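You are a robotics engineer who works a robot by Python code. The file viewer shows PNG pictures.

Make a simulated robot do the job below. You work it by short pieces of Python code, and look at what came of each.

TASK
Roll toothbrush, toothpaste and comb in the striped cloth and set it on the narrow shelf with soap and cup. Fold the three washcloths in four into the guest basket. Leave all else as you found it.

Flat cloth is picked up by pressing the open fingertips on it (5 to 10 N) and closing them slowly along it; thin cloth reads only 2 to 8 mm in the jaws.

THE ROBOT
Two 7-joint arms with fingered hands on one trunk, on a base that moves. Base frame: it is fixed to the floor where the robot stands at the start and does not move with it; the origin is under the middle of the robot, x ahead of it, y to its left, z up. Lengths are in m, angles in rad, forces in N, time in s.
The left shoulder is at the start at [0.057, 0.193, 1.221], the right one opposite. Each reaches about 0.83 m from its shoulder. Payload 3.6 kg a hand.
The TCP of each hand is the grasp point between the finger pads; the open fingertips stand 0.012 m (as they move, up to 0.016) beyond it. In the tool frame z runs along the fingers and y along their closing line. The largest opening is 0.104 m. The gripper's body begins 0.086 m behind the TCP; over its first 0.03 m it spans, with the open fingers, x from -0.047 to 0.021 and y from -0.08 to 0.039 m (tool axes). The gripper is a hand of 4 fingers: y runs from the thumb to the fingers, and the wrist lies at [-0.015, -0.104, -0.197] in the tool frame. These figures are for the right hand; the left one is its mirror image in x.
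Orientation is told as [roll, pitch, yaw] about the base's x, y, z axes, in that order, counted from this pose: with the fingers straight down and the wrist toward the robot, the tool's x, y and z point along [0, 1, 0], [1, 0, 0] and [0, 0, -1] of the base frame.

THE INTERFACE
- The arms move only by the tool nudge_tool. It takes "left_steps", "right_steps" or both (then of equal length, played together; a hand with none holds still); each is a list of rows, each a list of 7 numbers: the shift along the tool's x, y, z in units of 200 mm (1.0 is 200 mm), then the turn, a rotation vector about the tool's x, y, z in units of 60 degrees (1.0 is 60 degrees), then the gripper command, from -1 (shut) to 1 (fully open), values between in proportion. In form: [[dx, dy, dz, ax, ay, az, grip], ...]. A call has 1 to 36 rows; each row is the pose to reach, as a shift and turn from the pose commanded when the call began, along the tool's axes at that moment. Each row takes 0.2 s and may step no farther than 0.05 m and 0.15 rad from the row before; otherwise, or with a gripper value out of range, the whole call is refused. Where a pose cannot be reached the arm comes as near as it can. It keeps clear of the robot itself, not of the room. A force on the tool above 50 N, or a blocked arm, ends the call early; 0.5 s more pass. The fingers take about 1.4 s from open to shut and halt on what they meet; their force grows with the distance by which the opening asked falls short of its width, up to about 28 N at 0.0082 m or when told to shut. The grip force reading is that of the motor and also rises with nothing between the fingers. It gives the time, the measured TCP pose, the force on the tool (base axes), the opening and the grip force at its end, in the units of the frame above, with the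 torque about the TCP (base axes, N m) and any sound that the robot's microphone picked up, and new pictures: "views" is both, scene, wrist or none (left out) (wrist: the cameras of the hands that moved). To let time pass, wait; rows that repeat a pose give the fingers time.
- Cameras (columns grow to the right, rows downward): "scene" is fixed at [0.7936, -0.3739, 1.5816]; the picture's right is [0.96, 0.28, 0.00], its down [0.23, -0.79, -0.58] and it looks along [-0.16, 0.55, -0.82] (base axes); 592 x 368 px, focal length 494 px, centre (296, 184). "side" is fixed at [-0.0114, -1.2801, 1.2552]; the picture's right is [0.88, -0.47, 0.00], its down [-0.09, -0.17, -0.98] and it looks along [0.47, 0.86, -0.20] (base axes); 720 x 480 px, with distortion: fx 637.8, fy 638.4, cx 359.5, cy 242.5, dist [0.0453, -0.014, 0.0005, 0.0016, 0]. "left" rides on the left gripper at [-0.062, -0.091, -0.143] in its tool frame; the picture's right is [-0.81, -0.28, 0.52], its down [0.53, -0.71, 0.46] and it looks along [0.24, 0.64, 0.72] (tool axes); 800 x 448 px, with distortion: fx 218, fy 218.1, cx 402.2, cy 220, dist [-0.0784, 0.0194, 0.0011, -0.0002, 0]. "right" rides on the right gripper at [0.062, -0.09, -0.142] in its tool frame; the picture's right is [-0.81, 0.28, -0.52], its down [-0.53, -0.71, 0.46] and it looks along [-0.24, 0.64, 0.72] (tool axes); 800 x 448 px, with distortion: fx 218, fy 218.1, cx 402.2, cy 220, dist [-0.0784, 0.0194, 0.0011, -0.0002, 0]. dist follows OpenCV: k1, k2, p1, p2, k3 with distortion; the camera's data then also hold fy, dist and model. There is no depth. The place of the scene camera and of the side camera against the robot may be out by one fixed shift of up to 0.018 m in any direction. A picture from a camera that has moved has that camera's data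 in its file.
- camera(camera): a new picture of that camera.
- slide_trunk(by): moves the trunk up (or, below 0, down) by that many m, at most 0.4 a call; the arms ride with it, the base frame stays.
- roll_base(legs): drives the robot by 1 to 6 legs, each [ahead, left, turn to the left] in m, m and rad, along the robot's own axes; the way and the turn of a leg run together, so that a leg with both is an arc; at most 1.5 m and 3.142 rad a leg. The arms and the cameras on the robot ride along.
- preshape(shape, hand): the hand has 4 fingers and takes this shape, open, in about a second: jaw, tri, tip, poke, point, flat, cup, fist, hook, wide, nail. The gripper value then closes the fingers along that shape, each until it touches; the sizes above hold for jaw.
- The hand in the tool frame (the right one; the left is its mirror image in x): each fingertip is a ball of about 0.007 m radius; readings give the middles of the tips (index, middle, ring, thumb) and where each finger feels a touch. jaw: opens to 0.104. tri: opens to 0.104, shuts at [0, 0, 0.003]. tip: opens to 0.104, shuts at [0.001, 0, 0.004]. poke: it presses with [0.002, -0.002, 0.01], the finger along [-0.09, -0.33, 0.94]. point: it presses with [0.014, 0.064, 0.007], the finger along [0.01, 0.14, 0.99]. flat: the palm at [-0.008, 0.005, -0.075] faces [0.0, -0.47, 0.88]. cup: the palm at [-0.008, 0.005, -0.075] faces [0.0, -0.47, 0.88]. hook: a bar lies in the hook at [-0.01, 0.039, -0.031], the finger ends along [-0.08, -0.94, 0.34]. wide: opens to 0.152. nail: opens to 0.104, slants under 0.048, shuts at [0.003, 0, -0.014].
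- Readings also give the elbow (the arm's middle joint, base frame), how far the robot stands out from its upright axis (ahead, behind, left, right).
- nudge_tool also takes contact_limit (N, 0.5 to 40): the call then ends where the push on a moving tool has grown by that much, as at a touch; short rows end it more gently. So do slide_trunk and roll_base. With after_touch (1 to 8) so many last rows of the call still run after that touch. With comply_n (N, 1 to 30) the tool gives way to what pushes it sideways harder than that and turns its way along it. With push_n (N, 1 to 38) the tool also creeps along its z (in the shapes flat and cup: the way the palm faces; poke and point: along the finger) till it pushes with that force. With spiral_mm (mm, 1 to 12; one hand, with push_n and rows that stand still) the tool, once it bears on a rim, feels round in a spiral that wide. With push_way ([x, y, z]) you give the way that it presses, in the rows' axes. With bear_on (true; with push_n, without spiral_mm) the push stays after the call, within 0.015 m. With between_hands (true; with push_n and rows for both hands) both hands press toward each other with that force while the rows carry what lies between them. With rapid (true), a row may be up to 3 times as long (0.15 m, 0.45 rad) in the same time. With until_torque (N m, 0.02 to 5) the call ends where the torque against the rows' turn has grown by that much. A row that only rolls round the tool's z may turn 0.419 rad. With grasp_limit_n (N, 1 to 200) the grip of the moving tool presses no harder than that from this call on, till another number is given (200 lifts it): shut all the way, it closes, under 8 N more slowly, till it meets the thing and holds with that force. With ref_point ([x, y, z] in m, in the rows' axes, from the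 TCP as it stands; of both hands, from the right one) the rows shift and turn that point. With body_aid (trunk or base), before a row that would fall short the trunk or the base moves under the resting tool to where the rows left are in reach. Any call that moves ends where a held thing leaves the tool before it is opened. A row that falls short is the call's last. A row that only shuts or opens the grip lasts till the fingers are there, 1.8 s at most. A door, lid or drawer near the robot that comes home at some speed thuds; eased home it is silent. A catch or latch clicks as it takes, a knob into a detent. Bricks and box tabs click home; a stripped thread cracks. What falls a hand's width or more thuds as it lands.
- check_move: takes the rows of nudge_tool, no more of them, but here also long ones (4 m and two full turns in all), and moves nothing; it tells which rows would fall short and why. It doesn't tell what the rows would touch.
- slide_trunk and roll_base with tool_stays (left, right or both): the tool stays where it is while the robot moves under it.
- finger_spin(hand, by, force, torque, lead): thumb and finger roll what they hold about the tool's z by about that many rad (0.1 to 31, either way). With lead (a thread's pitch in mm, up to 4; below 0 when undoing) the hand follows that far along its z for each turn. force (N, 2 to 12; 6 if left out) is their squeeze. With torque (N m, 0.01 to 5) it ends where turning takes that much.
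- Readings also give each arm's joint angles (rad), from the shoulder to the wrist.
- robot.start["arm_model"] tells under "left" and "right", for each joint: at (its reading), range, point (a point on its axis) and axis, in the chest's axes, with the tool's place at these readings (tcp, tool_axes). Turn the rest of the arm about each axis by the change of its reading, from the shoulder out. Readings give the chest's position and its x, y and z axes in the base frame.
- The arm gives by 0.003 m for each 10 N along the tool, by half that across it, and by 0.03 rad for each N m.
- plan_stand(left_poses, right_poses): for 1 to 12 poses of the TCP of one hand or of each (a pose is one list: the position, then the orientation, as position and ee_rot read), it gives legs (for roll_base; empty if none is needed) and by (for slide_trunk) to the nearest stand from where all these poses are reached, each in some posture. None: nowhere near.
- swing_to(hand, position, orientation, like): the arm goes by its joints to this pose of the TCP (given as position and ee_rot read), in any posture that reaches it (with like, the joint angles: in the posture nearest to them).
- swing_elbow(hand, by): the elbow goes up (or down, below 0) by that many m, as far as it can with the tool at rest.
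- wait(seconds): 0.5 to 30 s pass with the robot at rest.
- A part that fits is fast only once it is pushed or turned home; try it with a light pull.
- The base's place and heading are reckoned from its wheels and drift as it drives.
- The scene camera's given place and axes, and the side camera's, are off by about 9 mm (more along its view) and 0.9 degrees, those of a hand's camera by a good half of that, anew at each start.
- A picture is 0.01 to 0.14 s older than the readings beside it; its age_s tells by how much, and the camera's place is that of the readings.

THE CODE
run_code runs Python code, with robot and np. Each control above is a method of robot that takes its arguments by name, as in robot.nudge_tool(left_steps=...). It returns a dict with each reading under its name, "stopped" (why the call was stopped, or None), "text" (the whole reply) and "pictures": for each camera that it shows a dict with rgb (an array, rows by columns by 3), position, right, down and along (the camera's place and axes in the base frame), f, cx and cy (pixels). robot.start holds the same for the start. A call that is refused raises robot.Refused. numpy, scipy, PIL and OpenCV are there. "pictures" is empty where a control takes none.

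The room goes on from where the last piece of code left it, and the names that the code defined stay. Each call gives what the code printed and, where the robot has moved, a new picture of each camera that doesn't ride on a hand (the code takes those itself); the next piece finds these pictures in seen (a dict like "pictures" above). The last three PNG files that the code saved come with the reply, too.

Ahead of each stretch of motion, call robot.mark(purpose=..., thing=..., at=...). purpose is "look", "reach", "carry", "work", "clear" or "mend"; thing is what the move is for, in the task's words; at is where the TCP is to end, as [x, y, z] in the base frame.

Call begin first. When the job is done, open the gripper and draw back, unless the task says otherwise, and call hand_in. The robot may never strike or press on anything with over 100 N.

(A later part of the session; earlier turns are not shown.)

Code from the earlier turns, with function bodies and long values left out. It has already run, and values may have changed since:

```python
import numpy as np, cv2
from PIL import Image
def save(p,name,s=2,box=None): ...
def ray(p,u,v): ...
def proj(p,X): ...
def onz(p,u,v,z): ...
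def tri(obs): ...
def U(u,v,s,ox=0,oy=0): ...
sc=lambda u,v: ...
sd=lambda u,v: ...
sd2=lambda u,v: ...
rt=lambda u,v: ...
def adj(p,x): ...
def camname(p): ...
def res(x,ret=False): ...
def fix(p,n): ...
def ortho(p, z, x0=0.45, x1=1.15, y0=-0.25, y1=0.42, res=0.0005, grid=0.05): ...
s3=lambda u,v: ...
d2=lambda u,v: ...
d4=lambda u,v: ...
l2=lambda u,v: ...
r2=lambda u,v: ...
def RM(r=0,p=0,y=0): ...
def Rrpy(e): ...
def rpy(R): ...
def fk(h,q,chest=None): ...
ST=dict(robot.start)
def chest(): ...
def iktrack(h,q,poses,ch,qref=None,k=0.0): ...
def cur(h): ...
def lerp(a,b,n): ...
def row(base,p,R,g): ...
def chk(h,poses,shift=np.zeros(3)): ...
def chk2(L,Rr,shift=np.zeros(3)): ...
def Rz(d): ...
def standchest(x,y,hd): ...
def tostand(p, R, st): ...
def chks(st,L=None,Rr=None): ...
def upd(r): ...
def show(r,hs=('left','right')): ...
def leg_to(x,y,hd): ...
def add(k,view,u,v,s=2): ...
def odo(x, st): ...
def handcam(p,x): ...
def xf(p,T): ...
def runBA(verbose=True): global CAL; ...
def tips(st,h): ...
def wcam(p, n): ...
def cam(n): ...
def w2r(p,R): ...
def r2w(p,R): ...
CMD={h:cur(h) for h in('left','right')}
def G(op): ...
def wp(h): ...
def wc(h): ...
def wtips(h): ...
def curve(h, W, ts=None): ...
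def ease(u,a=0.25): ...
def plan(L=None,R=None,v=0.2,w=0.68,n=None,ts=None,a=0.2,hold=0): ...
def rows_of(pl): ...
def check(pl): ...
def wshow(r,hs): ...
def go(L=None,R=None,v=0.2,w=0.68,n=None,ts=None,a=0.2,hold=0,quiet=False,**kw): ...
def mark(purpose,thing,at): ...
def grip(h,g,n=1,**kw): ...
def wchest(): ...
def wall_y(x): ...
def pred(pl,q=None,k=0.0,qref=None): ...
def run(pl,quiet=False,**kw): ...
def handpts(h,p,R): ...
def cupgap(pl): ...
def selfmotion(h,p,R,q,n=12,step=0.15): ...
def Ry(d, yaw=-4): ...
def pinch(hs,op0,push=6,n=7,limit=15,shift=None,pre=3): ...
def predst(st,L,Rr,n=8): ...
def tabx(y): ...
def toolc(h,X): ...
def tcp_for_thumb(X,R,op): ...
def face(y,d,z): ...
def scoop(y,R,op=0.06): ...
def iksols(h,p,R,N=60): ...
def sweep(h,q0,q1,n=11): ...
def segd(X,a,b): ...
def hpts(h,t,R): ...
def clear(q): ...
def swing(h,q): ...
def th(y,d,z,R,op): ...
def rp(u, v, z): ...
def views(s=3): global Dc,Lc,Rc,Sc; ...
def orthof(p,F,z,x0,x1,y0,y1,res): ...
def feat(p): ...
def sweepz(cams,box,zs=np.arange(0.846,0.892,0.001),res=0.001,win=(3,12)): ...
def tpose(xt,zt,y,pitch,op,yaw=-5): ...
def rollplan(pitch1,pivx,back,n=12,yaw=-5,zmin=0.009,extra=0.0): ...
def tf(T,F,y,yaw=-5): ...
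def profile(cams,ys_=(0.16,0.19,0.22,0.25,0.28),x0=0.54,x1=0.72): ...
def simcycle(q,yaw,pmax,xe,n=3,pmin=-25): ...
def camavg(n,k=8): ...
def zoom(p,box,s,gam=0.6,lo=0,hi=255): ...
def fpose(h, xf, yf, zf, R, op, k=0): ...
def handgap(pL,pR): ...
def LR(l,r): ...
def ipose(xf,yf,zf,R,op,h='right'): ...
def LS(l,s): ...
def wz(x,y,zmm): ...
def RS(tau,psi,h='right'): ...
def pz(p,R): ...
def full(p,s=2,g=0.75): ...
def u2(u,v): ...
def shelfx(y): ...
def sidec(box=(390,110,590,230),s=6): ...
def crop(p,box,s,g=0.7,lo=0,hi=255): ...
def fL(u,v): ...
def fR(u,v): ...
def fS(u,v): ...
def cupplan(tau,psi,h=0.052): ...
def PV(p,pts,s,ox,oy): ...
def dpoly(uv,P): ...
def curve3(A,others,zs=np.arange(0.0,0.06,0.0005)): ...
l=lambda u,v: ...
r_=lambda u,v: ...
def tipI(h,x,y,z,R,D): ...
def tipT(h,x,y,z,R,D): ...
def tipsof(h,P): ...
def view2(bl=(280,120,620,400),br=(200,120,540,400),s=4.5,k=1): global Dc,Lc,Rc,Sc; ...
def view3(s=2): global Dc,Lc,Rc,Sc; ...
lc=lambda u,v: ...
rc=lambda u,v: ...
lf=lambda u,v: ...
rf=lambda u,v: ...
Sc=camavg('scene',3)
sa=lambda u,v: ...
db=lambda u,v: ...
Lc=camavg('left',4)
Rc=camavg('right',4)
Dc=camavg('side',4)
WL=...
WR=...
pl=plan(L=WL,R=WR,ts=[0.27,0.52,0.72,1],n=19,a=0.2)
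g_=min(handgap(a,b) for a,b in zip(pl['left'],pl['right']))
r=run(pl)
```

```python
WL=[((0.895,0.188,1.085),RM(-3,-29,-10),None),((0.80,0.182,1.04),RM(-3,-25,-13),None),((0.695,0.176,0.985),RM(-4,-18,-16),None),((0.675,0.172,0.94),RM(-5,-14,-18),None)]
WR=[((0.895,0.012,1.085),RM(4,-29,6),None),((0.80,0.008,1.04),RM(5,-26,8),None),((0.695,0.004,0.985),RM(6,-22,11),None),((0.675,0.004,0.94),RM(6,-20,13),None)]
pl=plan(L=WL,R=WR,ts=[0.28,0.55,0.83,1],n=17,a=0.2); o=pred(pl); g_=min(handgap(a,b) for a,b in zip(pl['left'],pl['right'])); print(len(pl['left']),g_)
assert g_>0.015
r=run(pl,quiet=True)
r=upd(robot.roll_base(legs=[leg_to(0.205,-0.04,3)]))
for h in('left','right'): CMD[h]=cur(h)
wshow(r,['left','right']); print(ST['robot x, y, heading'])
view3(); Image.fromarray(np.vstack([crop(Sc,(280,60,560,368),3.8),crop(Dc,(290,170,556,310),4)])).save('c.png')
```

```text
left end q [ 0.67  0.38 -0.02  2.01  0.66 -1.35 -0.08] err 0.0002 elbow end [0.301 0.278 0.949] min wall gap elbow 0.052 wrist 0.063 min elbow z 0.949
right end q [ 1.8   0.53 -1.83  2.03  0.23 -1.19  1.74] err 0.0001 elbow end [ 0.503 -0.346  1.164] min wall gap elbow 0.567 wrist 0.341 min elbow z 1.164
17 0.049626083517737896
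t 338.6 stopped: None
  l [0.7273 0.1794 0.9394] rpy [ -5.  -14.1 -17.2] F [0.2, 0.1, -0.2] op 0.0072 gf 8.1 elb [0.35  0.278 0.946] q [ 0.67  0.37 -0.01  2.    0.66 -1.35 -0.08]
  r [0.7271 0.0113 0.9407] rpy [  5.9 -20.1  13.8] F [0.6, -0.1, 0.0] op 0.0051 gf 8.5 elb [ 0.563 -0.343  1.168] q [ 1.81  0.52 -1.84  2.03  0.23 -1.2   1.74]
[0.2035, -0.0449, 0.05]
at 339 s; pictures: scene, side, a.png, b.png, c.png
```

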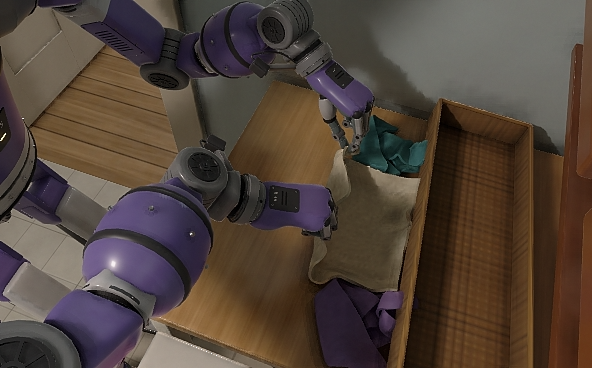

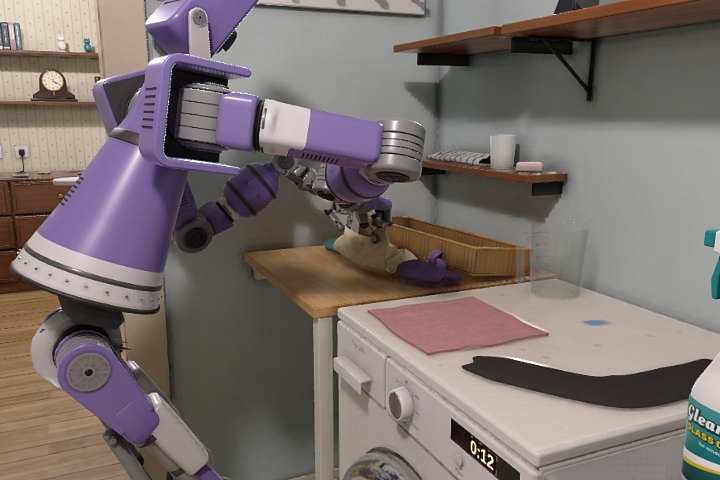

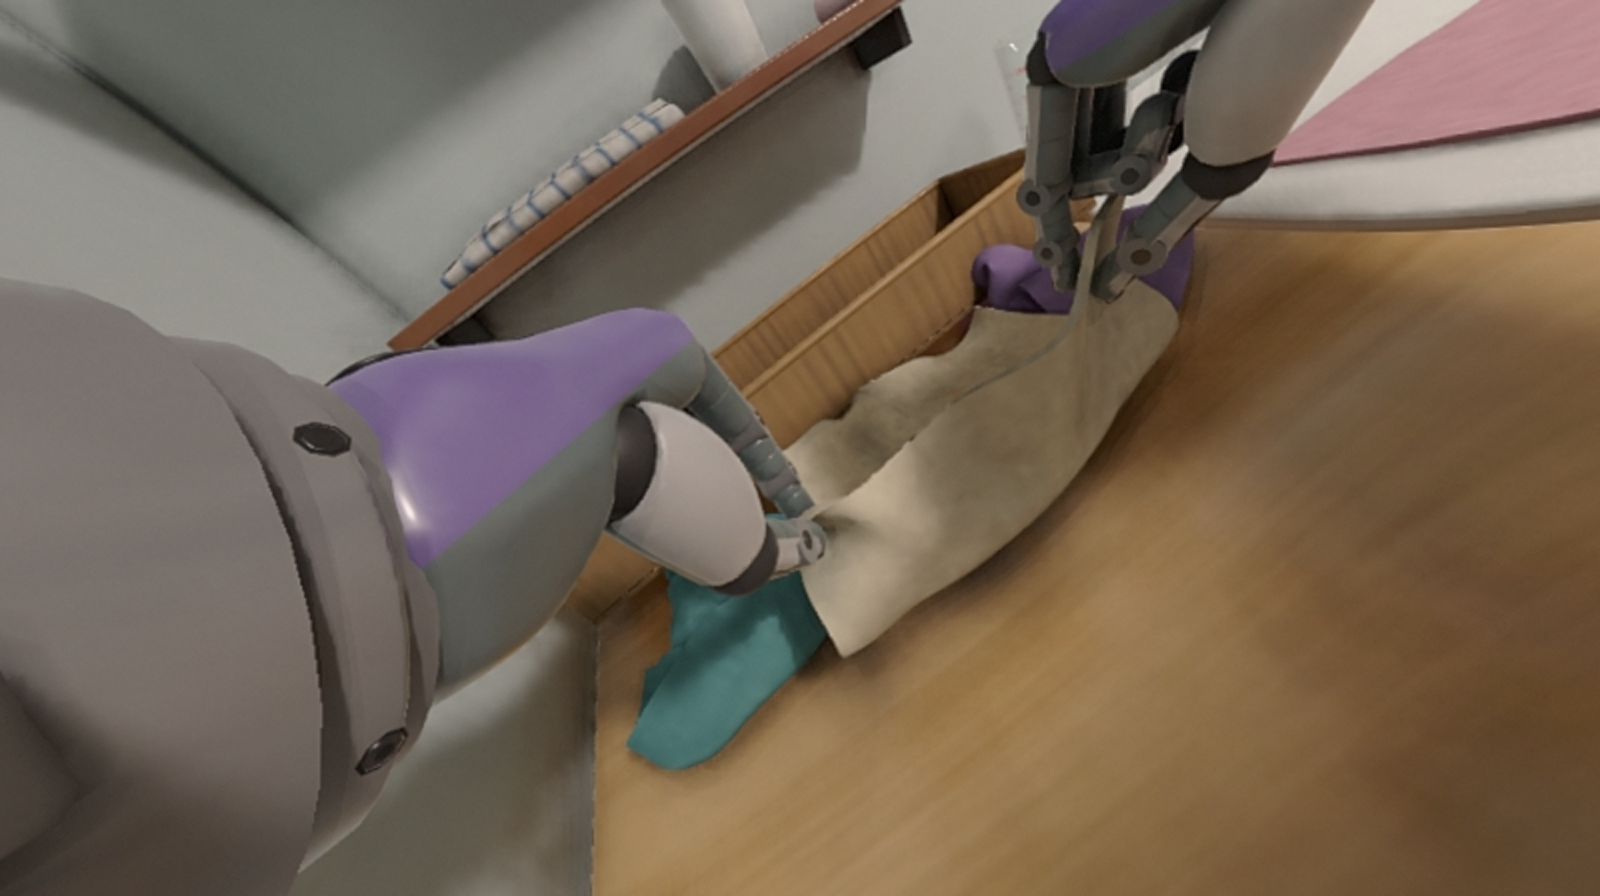

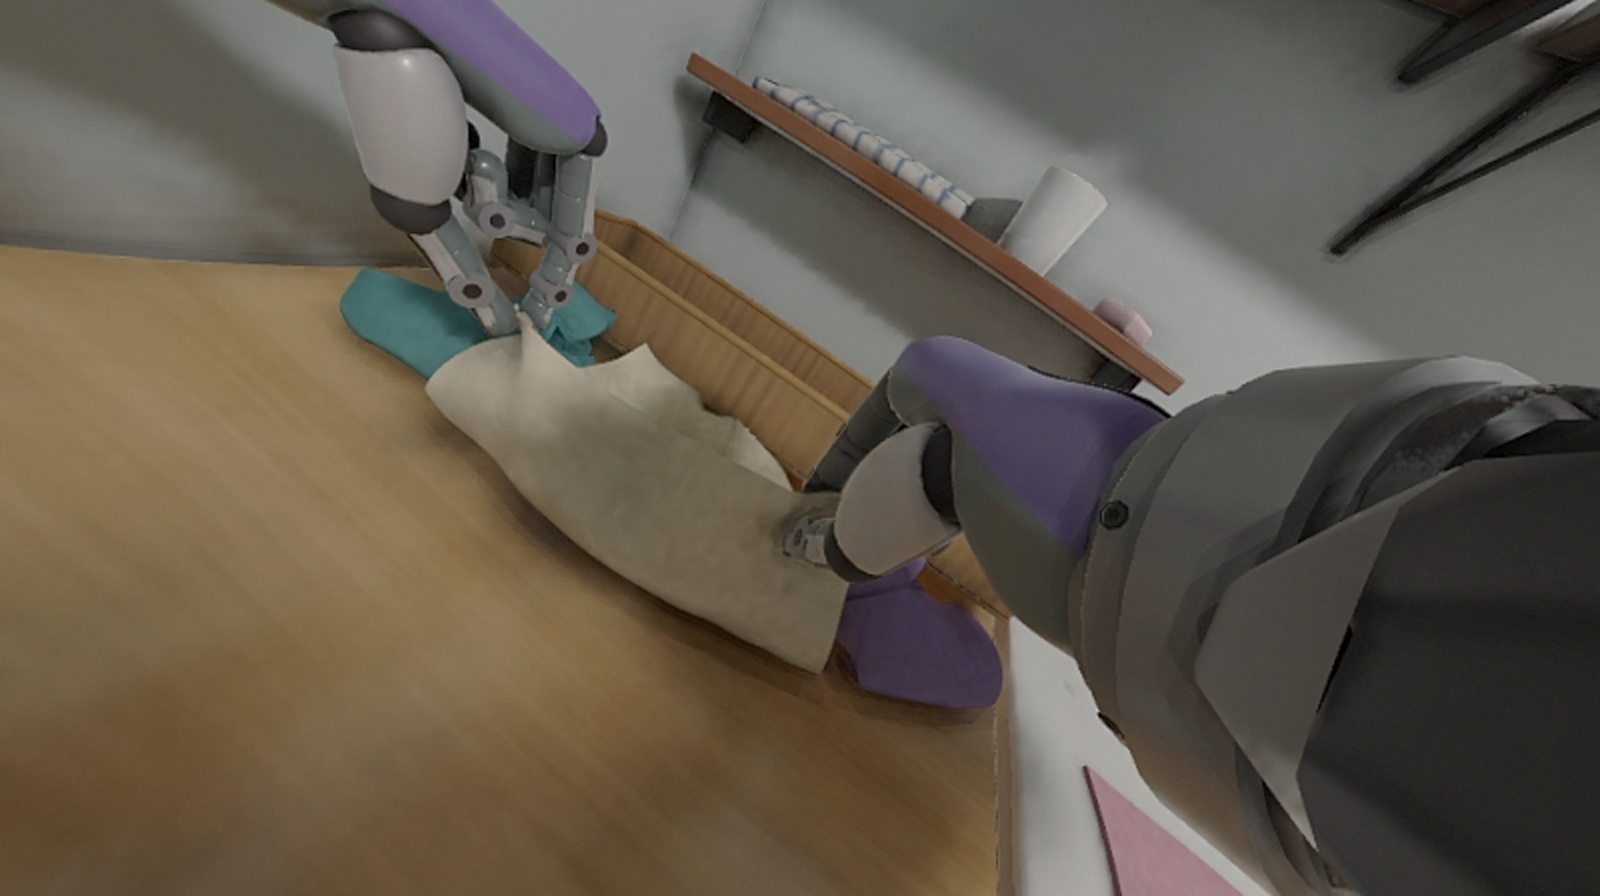

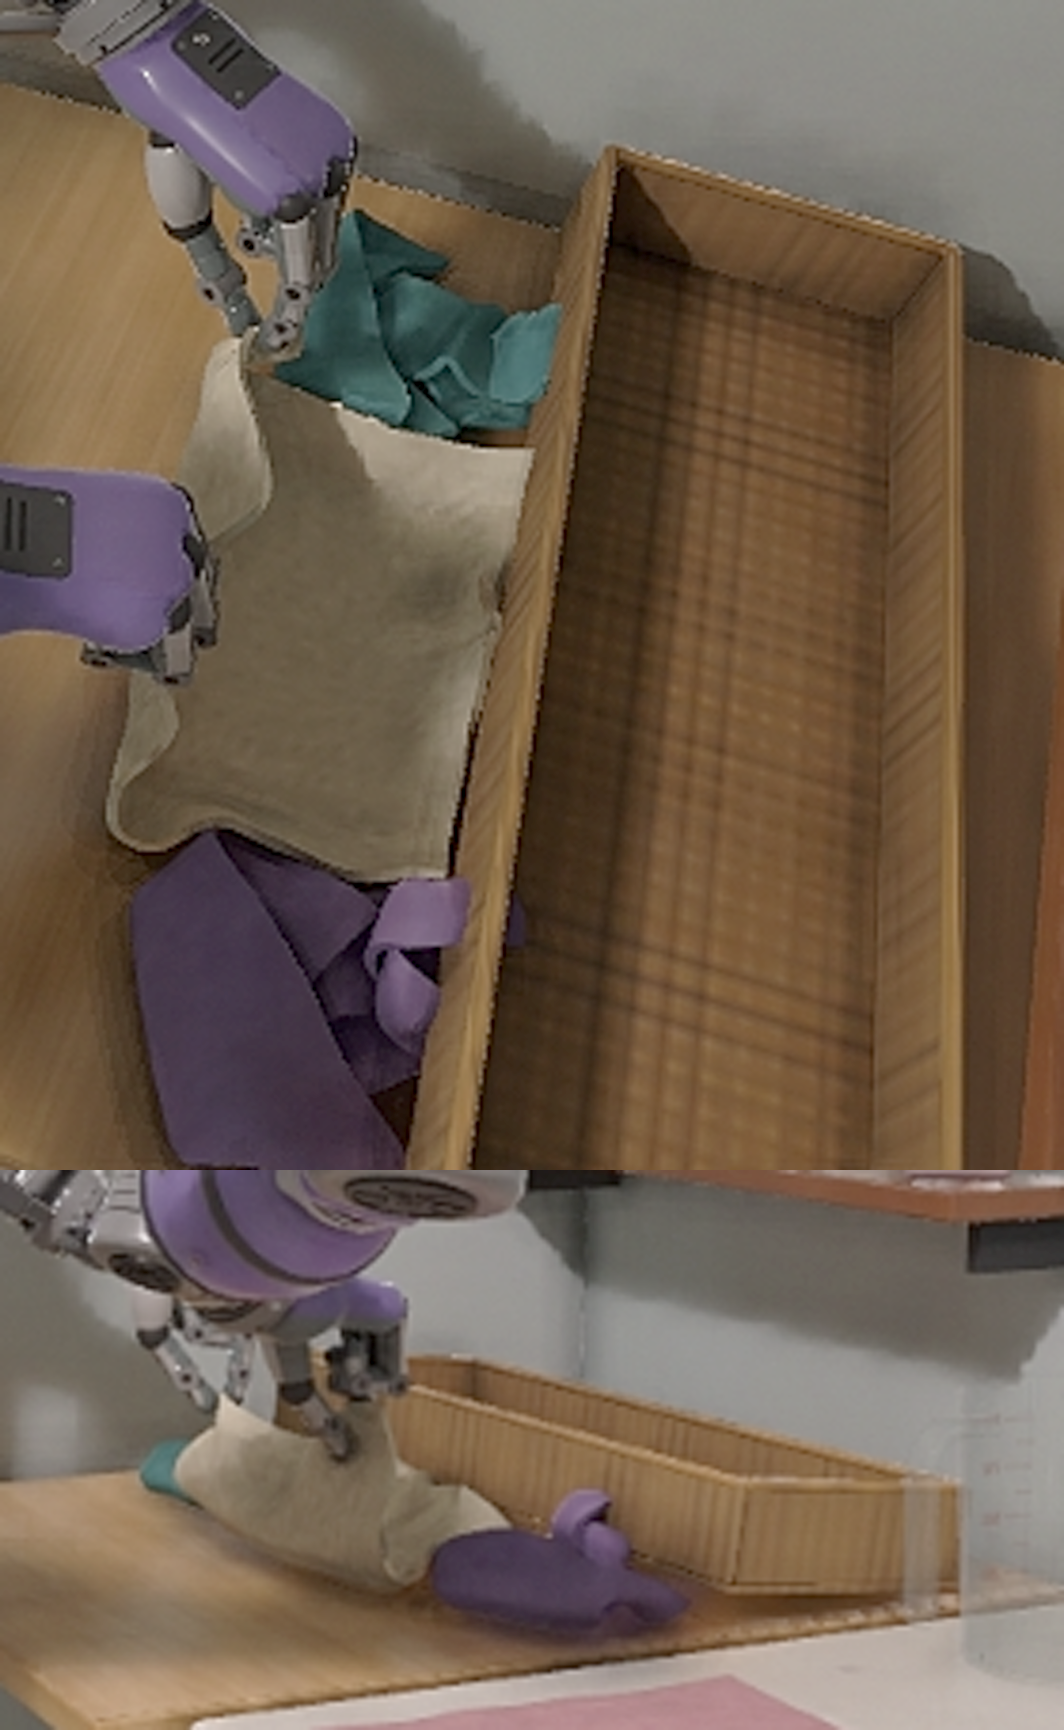

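```python
RLp=RM(-6,8,-26); RRp=RM(10,-33,24)
WL=[((0.78,0.155,0.915),RM(-6,0,-23),None),((0.795,0.143,0.873),RLp,None)]
WR=[((0.795,0.028,0.92),RM(8,-28,20),None),((0.838,0.038,0.893),RRp,None)]
pl=plan(L=WL,R=WR,ts=[0.6,1],n=9,a=0.25); o=pred(pl); g_=min(handgap(a,b) for a,b in zip(pl['left'],pl['right'])); print(len(pl['left']),g_)
assert g_>0.015 and check(pl)
mark('mend','guest basket',(0.92,0.038,0.893))
r=run(pl,quiet=True)
r=run({'left':[wc('left')+(-1,)]*6},push_n=14,bear_on=True)
view3(); Image.fromarray(np.vstack([crop(Sc,(280,60,560,368),3.8),crop(Dc,(290,170,556,310),4)])).save('c.png')
```

```text
left end q [ 1.1   0.26 -0.29  1.32  0.63 -1.46 -0.22] err 0.0001 elbow end [0.465 0.243 1.004] min wall gap elbow 0.049 wrist 0.063 min elbow z 0.950
right end q [ 1.61  0.45 -1.77  1.47 -0.26 -0.57  1.89] err 0.0000 elbow end [ 0.555 -0.319  1.11 ] min wall gap elbow 0.633 wrist 0.380 min elbow z 1.110
9 0.049118790289237775
check 9 rows: every row is in reach
t 343.1 stopped: None
  l [0.7943 0.141  0.8641] rpy [ -5.8   7.  -25.8] F [0.3, 2.1, 13.2] op 0.0081 gf 8.6 elb [0.46  0.241 1.001] q [ 1.08  0.26 -0.3   1.32  0.63 -1.43 -0.22]
  | left_mean force: [0.92, 1.41, 9.39]
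  | left_still pressing with: 14
  | right_mean force: [-0.01, 0.01, -0.25]
  | left joints allow a turn about the tool's z of: [0.873, -2.094]
at 343 s; pictures: scene, side, a.png, b.png, c.png
```

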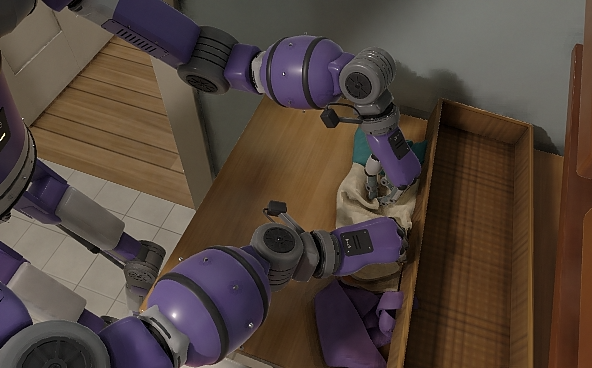

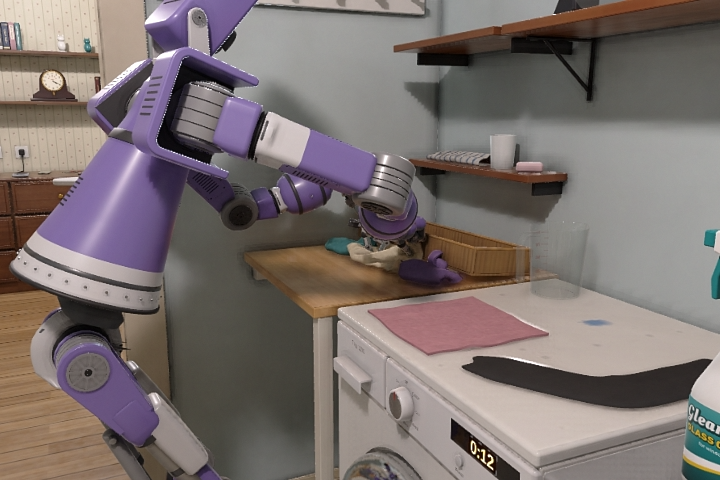

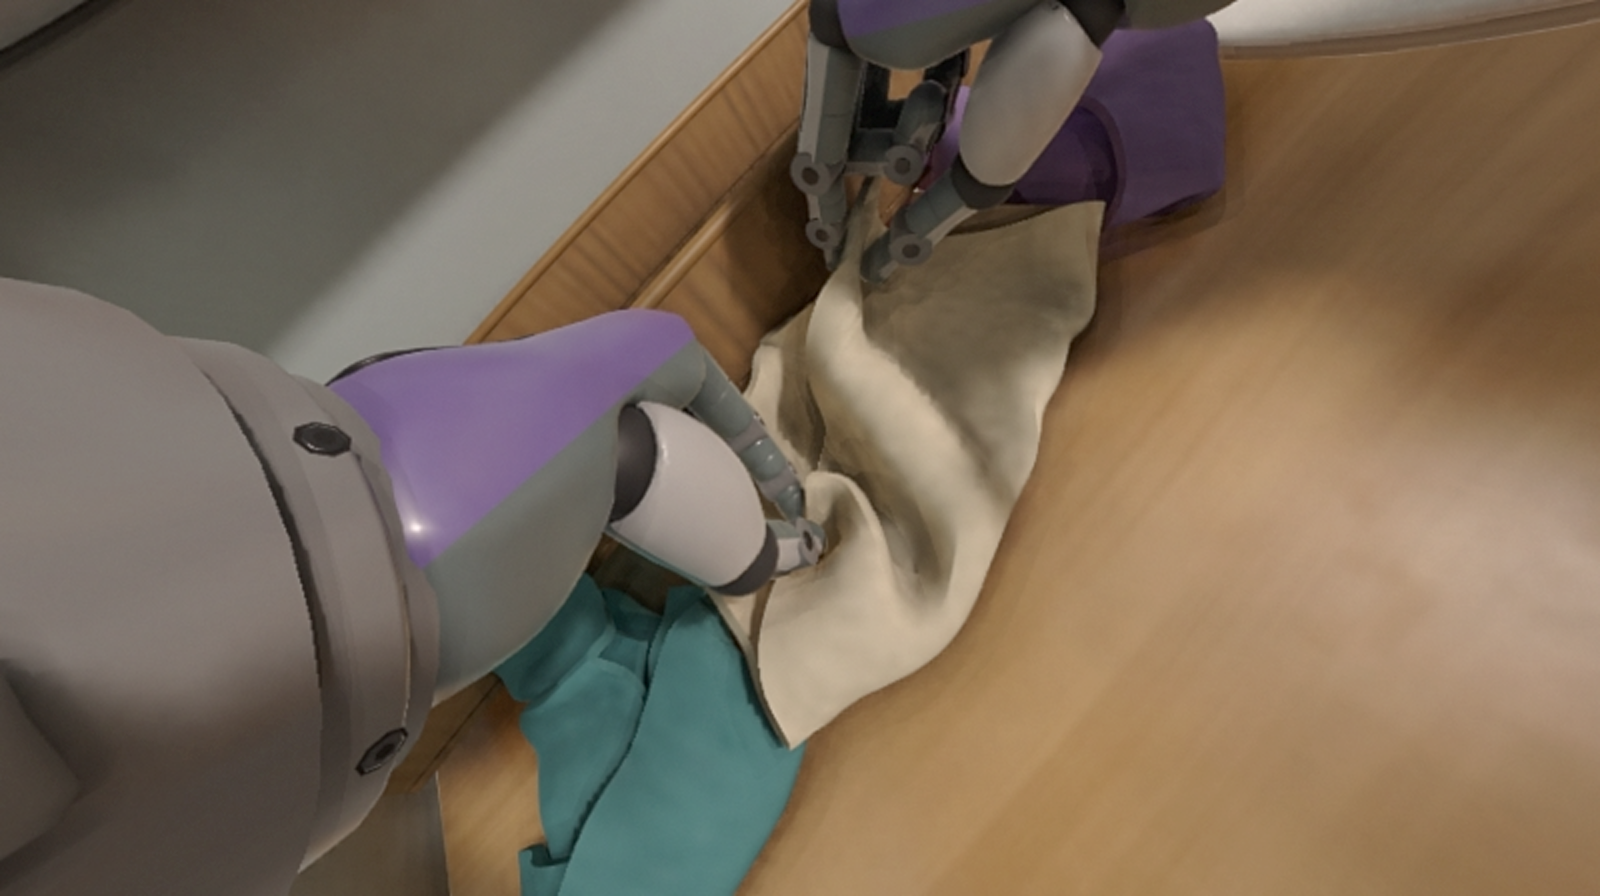

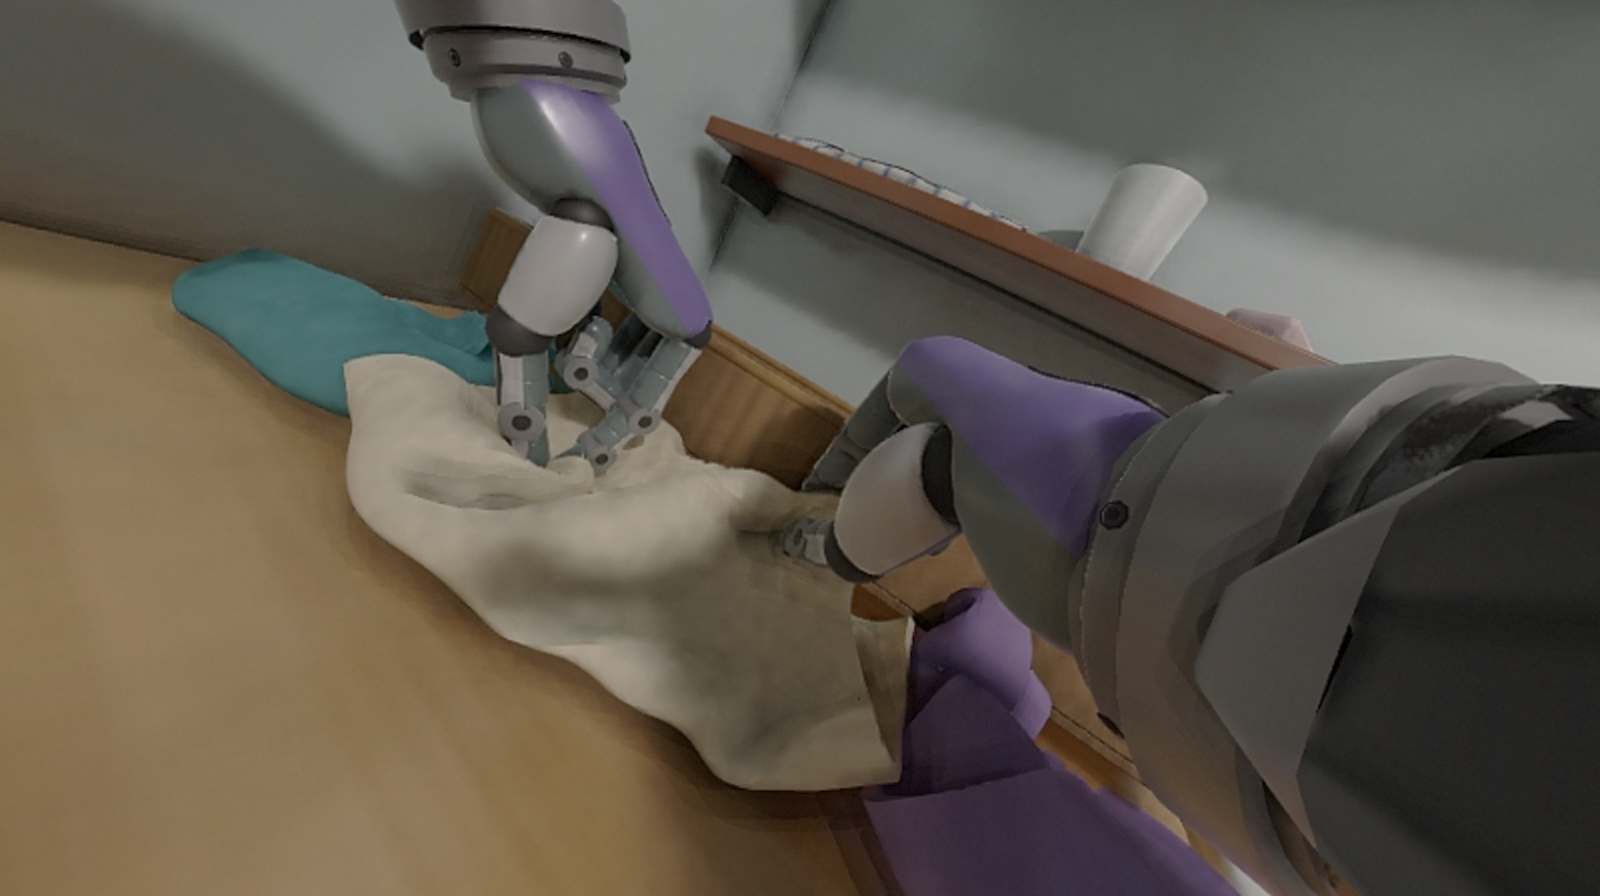

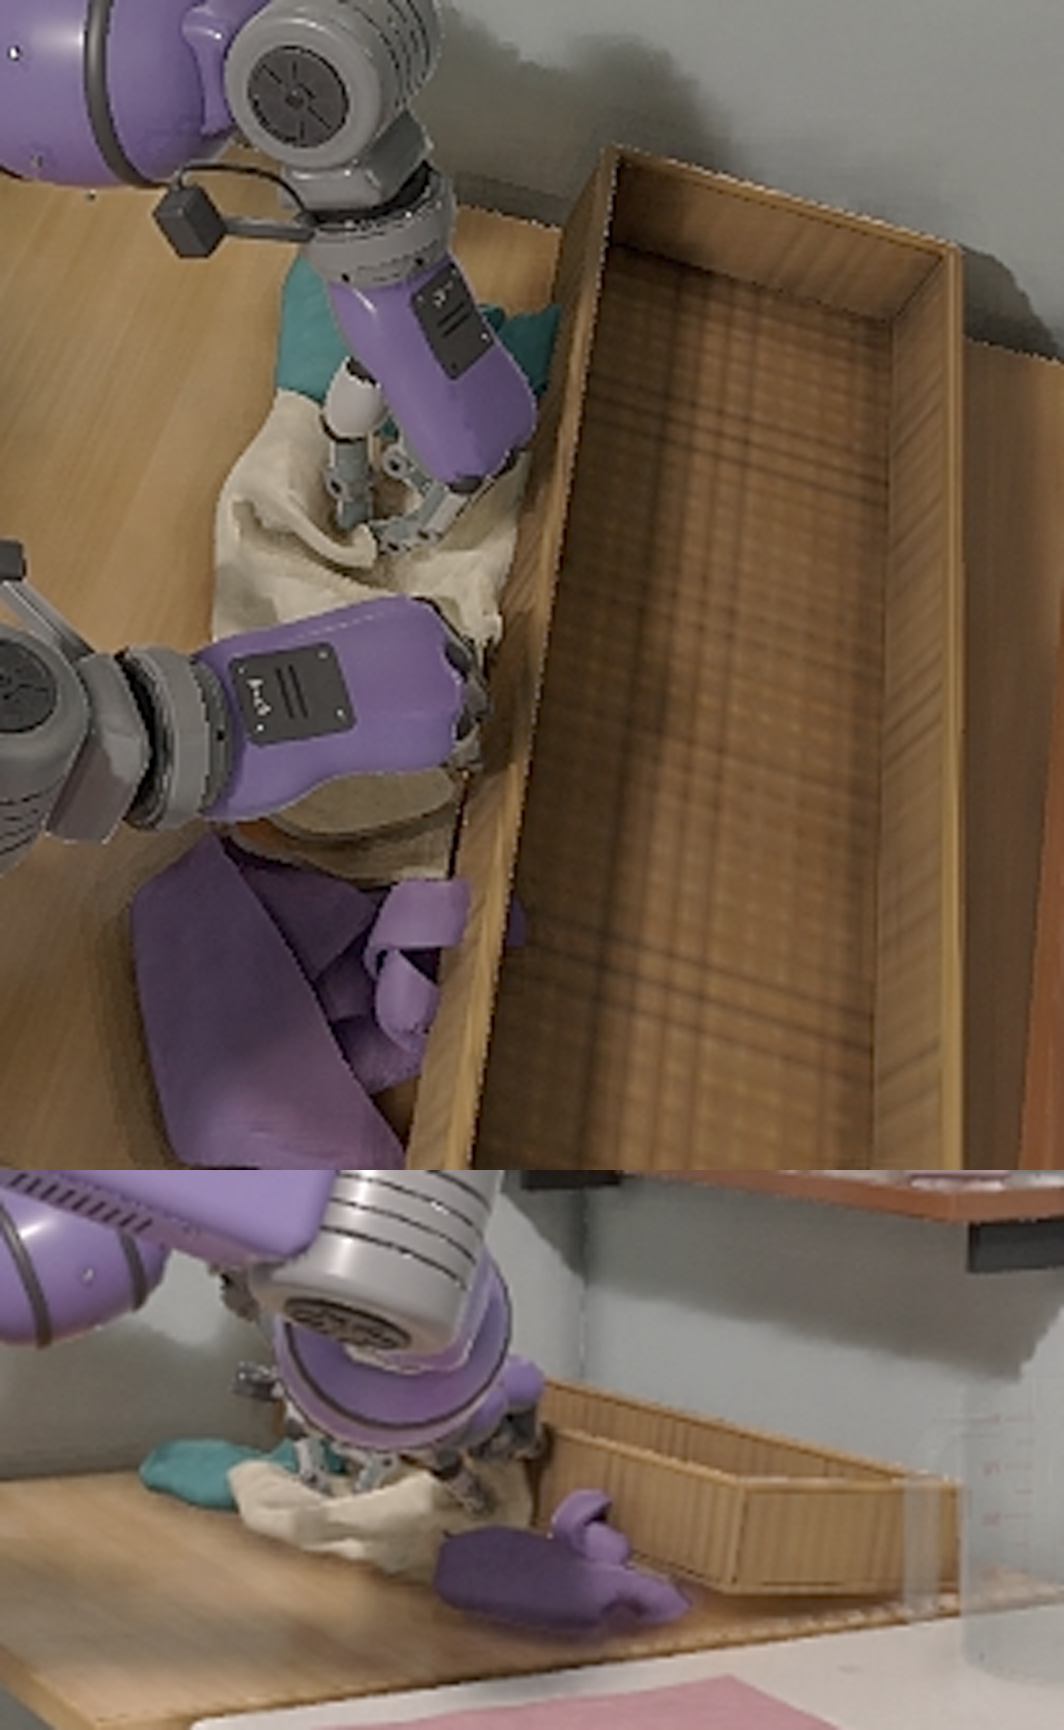

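```python
r=go(R=[((0.892,0.038,0.892),RRp,None)],n=10,a=0.15,hold=2,contact_limit=10)
print(ST['left_ft_force'],wp('left')[0].round(4))
view3(); Image.fromarray(np.vstack([crop(Sc,(280,60,560,368),3.8),crop(Dc,(290,170,556,310),4)])).save('c.png')
```

```text
t 346.0 stopped: stopped in row 10 (right hand): the force on the tool changed by as much as was asked; the commanded pose now lies on the row's line, as far along as the tool got
  r [0.8792 0.04   0.892 ] rpy [ 10.1 -32.9  24.1] F [-3.8, 0.8, 0.4] op 0.0029 gf 8.6 elb [ 0.561 -0.292  1.108] q [ 1.61  0.36 -1.73  1.23 -0.26 -0.41  1.9 ]
  | left_still pressing with: 14
  | right_touch: [[-0.0032, 0.0132, 0.0044], -, -, -]
  | right joints allow a turn about the tool's z of: [2.094, -1.222]
  | stopped in row 10 (right hand): the force on the tool changed by as much as was asked; the commanded pose now lies on the row's line, as far along as the tool got
[4.8, -0.1, 13.3] [0.7947 0.1405 0.8641]
at 346 s; pictures: scene, side, a.png, b.png, c.png
```

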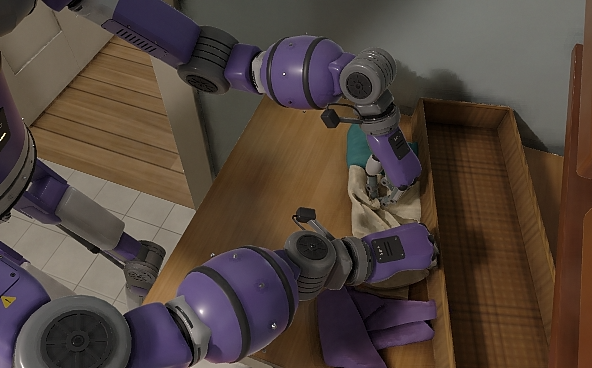

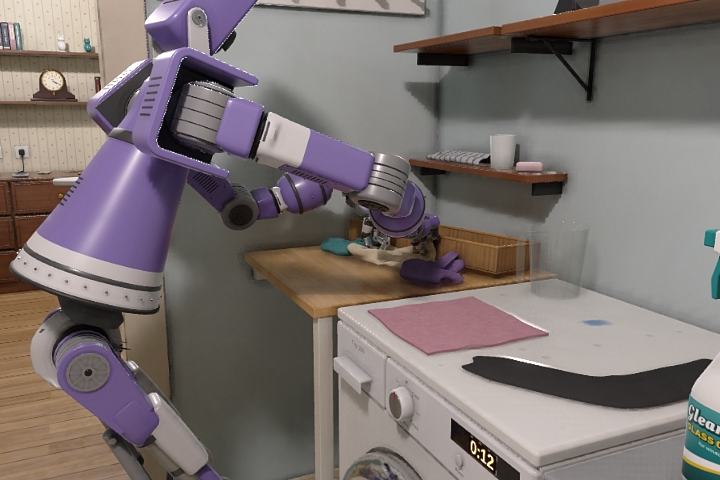

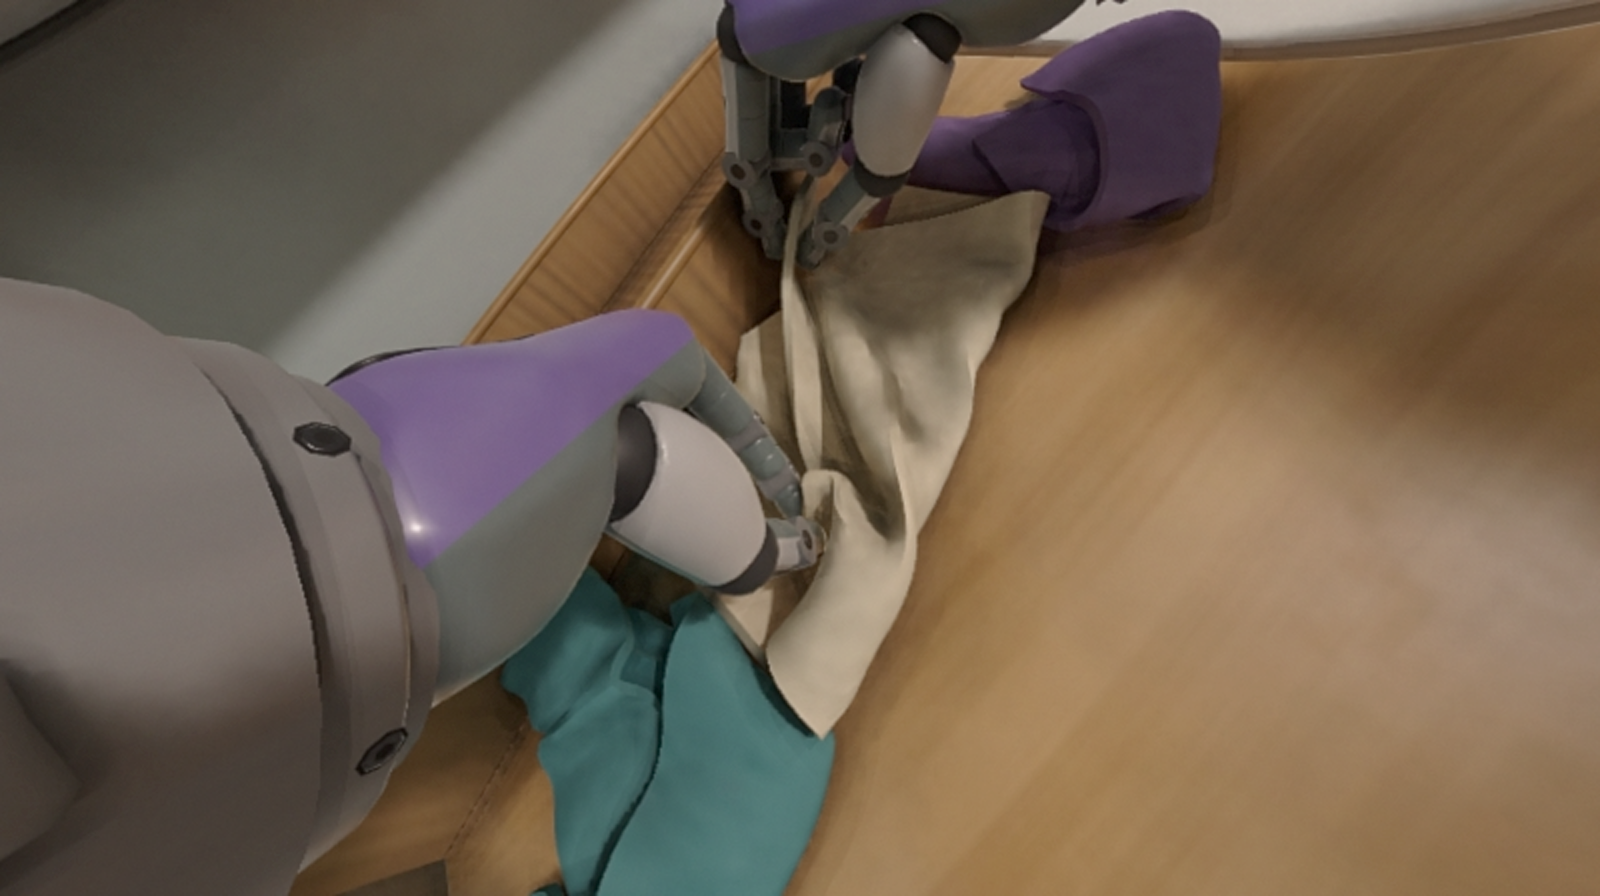

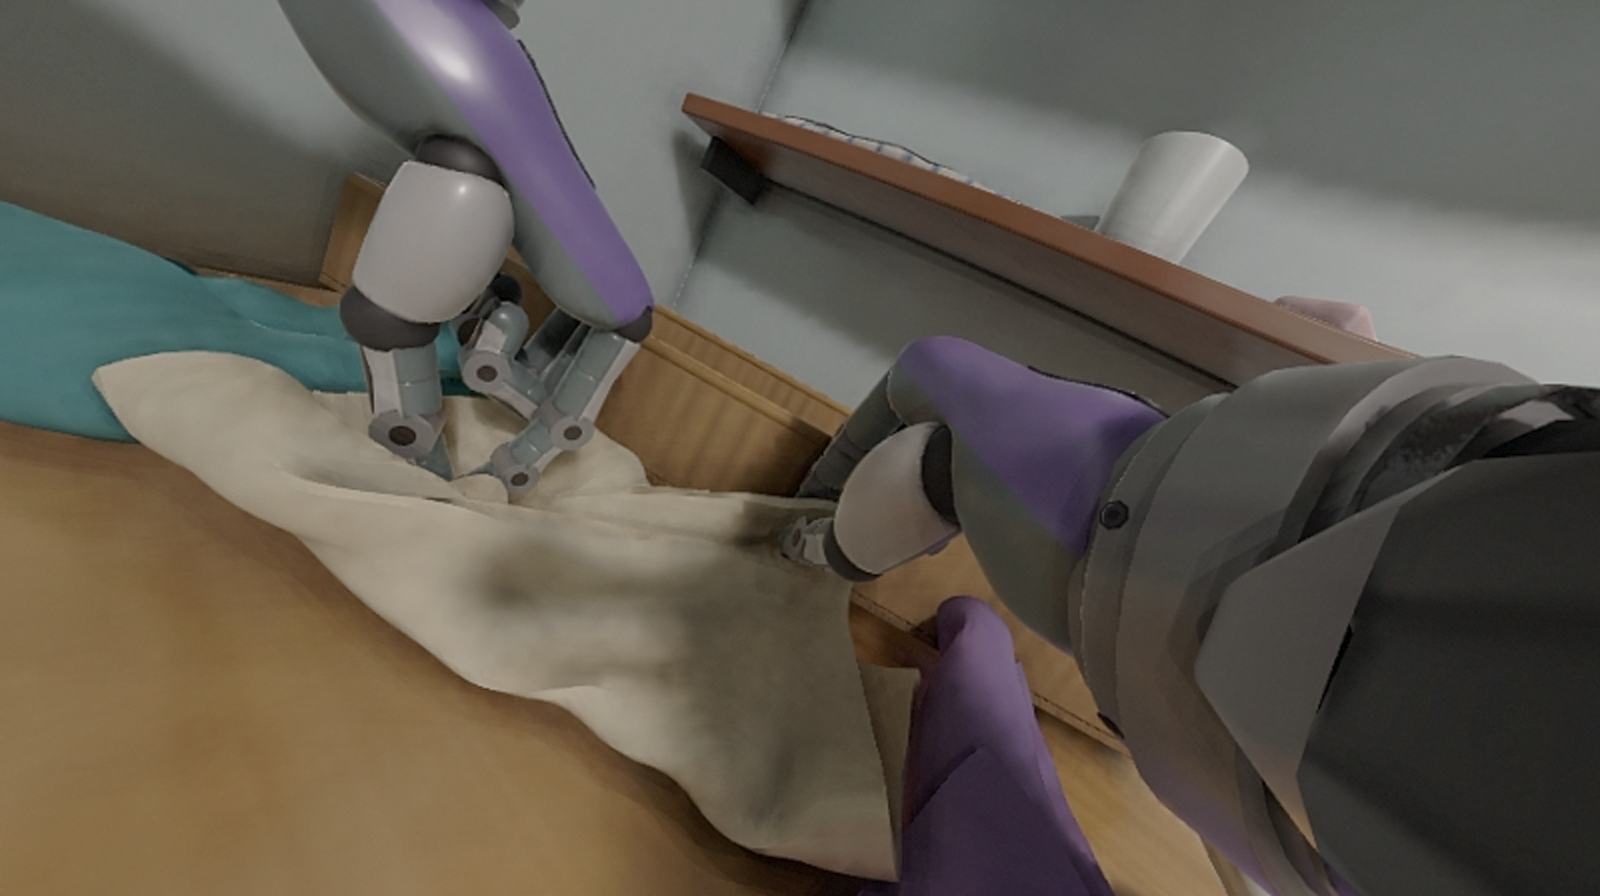

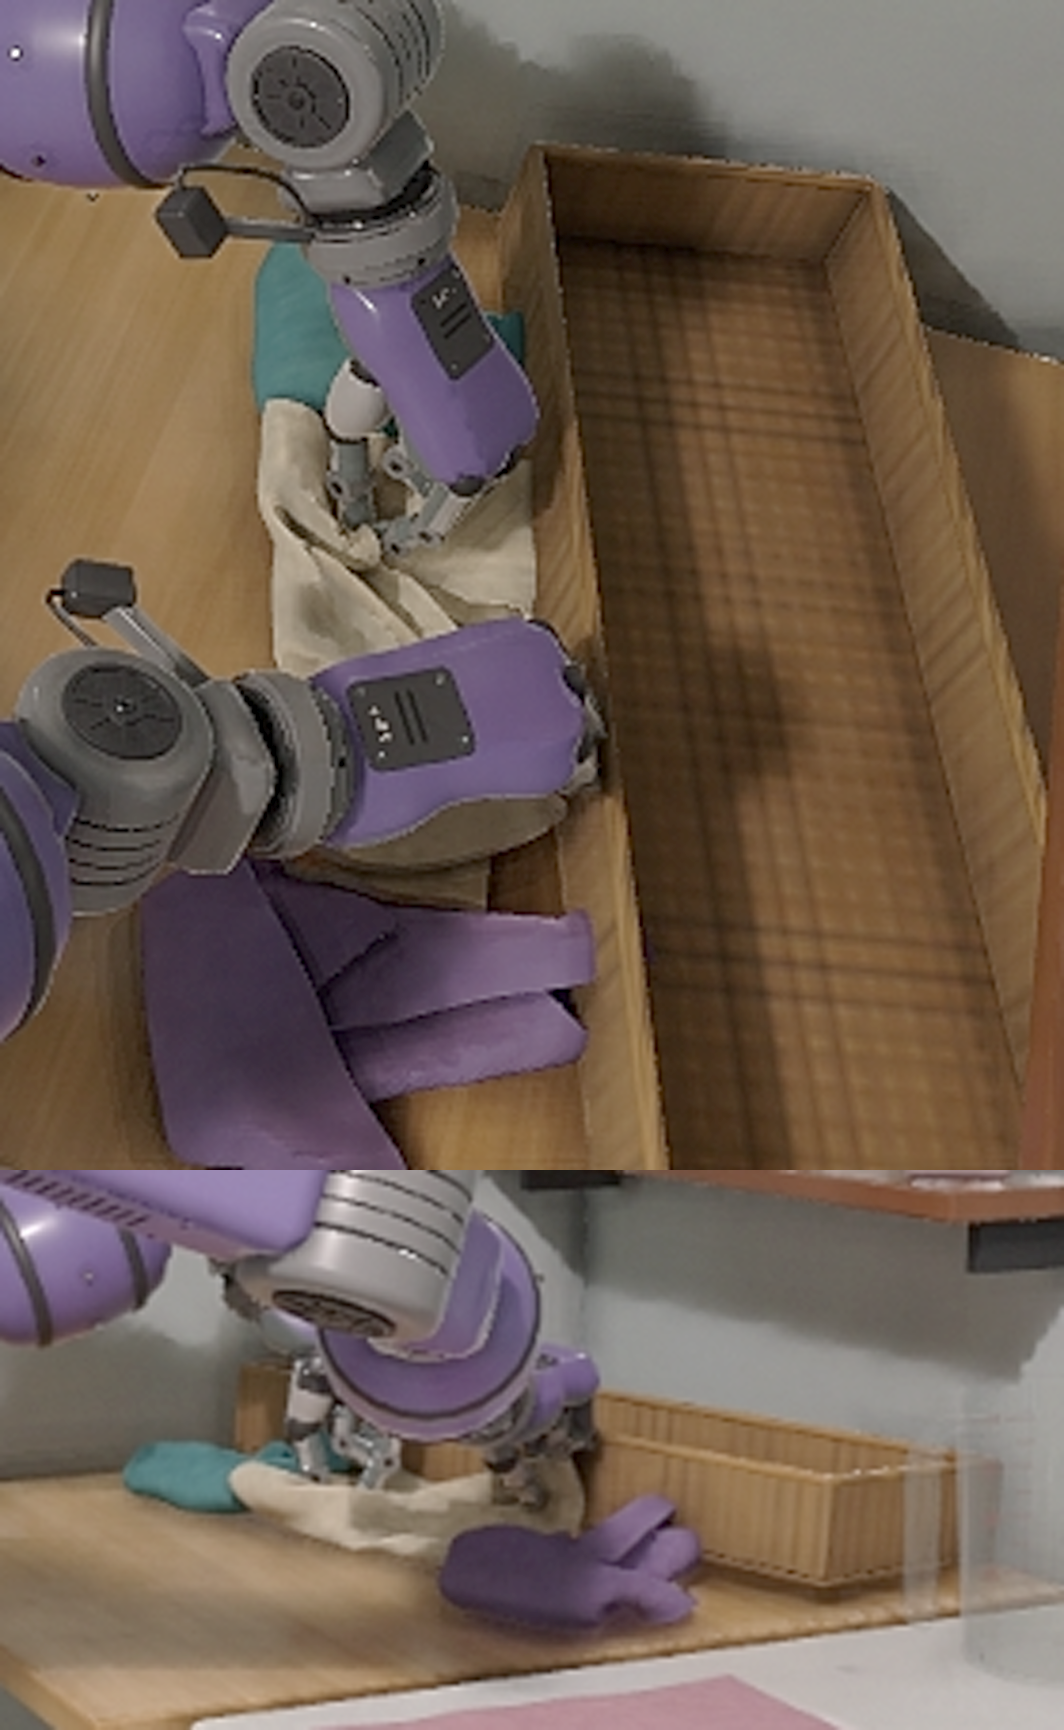

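```python
r=go(R=[((0.904,0.040,0.891),RRp,None)],n=8,a=0.15,hold=2,contact_limit=14)
print(ST['left_ft_force'],wp('left')[0].round(4), wtips('right').round(3))
view3(); Image.fromarray(np.vstack([crop(Sc,(280,60,560,368),3.8),crop(Dc,(290,170,556,310),4)])).save('c.png')
```

```text
t 347.4 stopped: stopped in row 4 (right hand): the force on the tool changed by as much as was asked; the commanded pose now lies on the row's line, as far along as the tool got
  r [0.8818 0.0394 0.8937] rpy [ 10.1 -33.2  24.5] F [-5.5, -0.4, 0.5] op 0.002 gf 8.3 elb [ 0.56  -0.291  1.106] q [ 1.6   0.36 -1.72  1.23 -0.27 -0.39  1.89]
  | left_still pressing with: 14
  | right_touch: [[-0.0044, 0.0099, 0.0047], [-0.0104, 0.0257, -0.0259], -, -]
  | right joints allow a turn about the tool's z of: [2.094, -1.222]
  | stopped in row 4 (right hand): the force on the tool changed by as much as was asked; the commanded pose now lies on the row's line, as far along as the tool got
[3.3, 0.5, 13.5] [0.7946 0.1405 0.8641] [[ 0.886  0.044  0.895]
 [ 0.859  0.009  0.94 ]
 [ 0.864 -0.008  0.942]
 [ 0.876  0.037  0.886]]
at 347 s; pictures: scene, side, a.png, b.png, c.png
```

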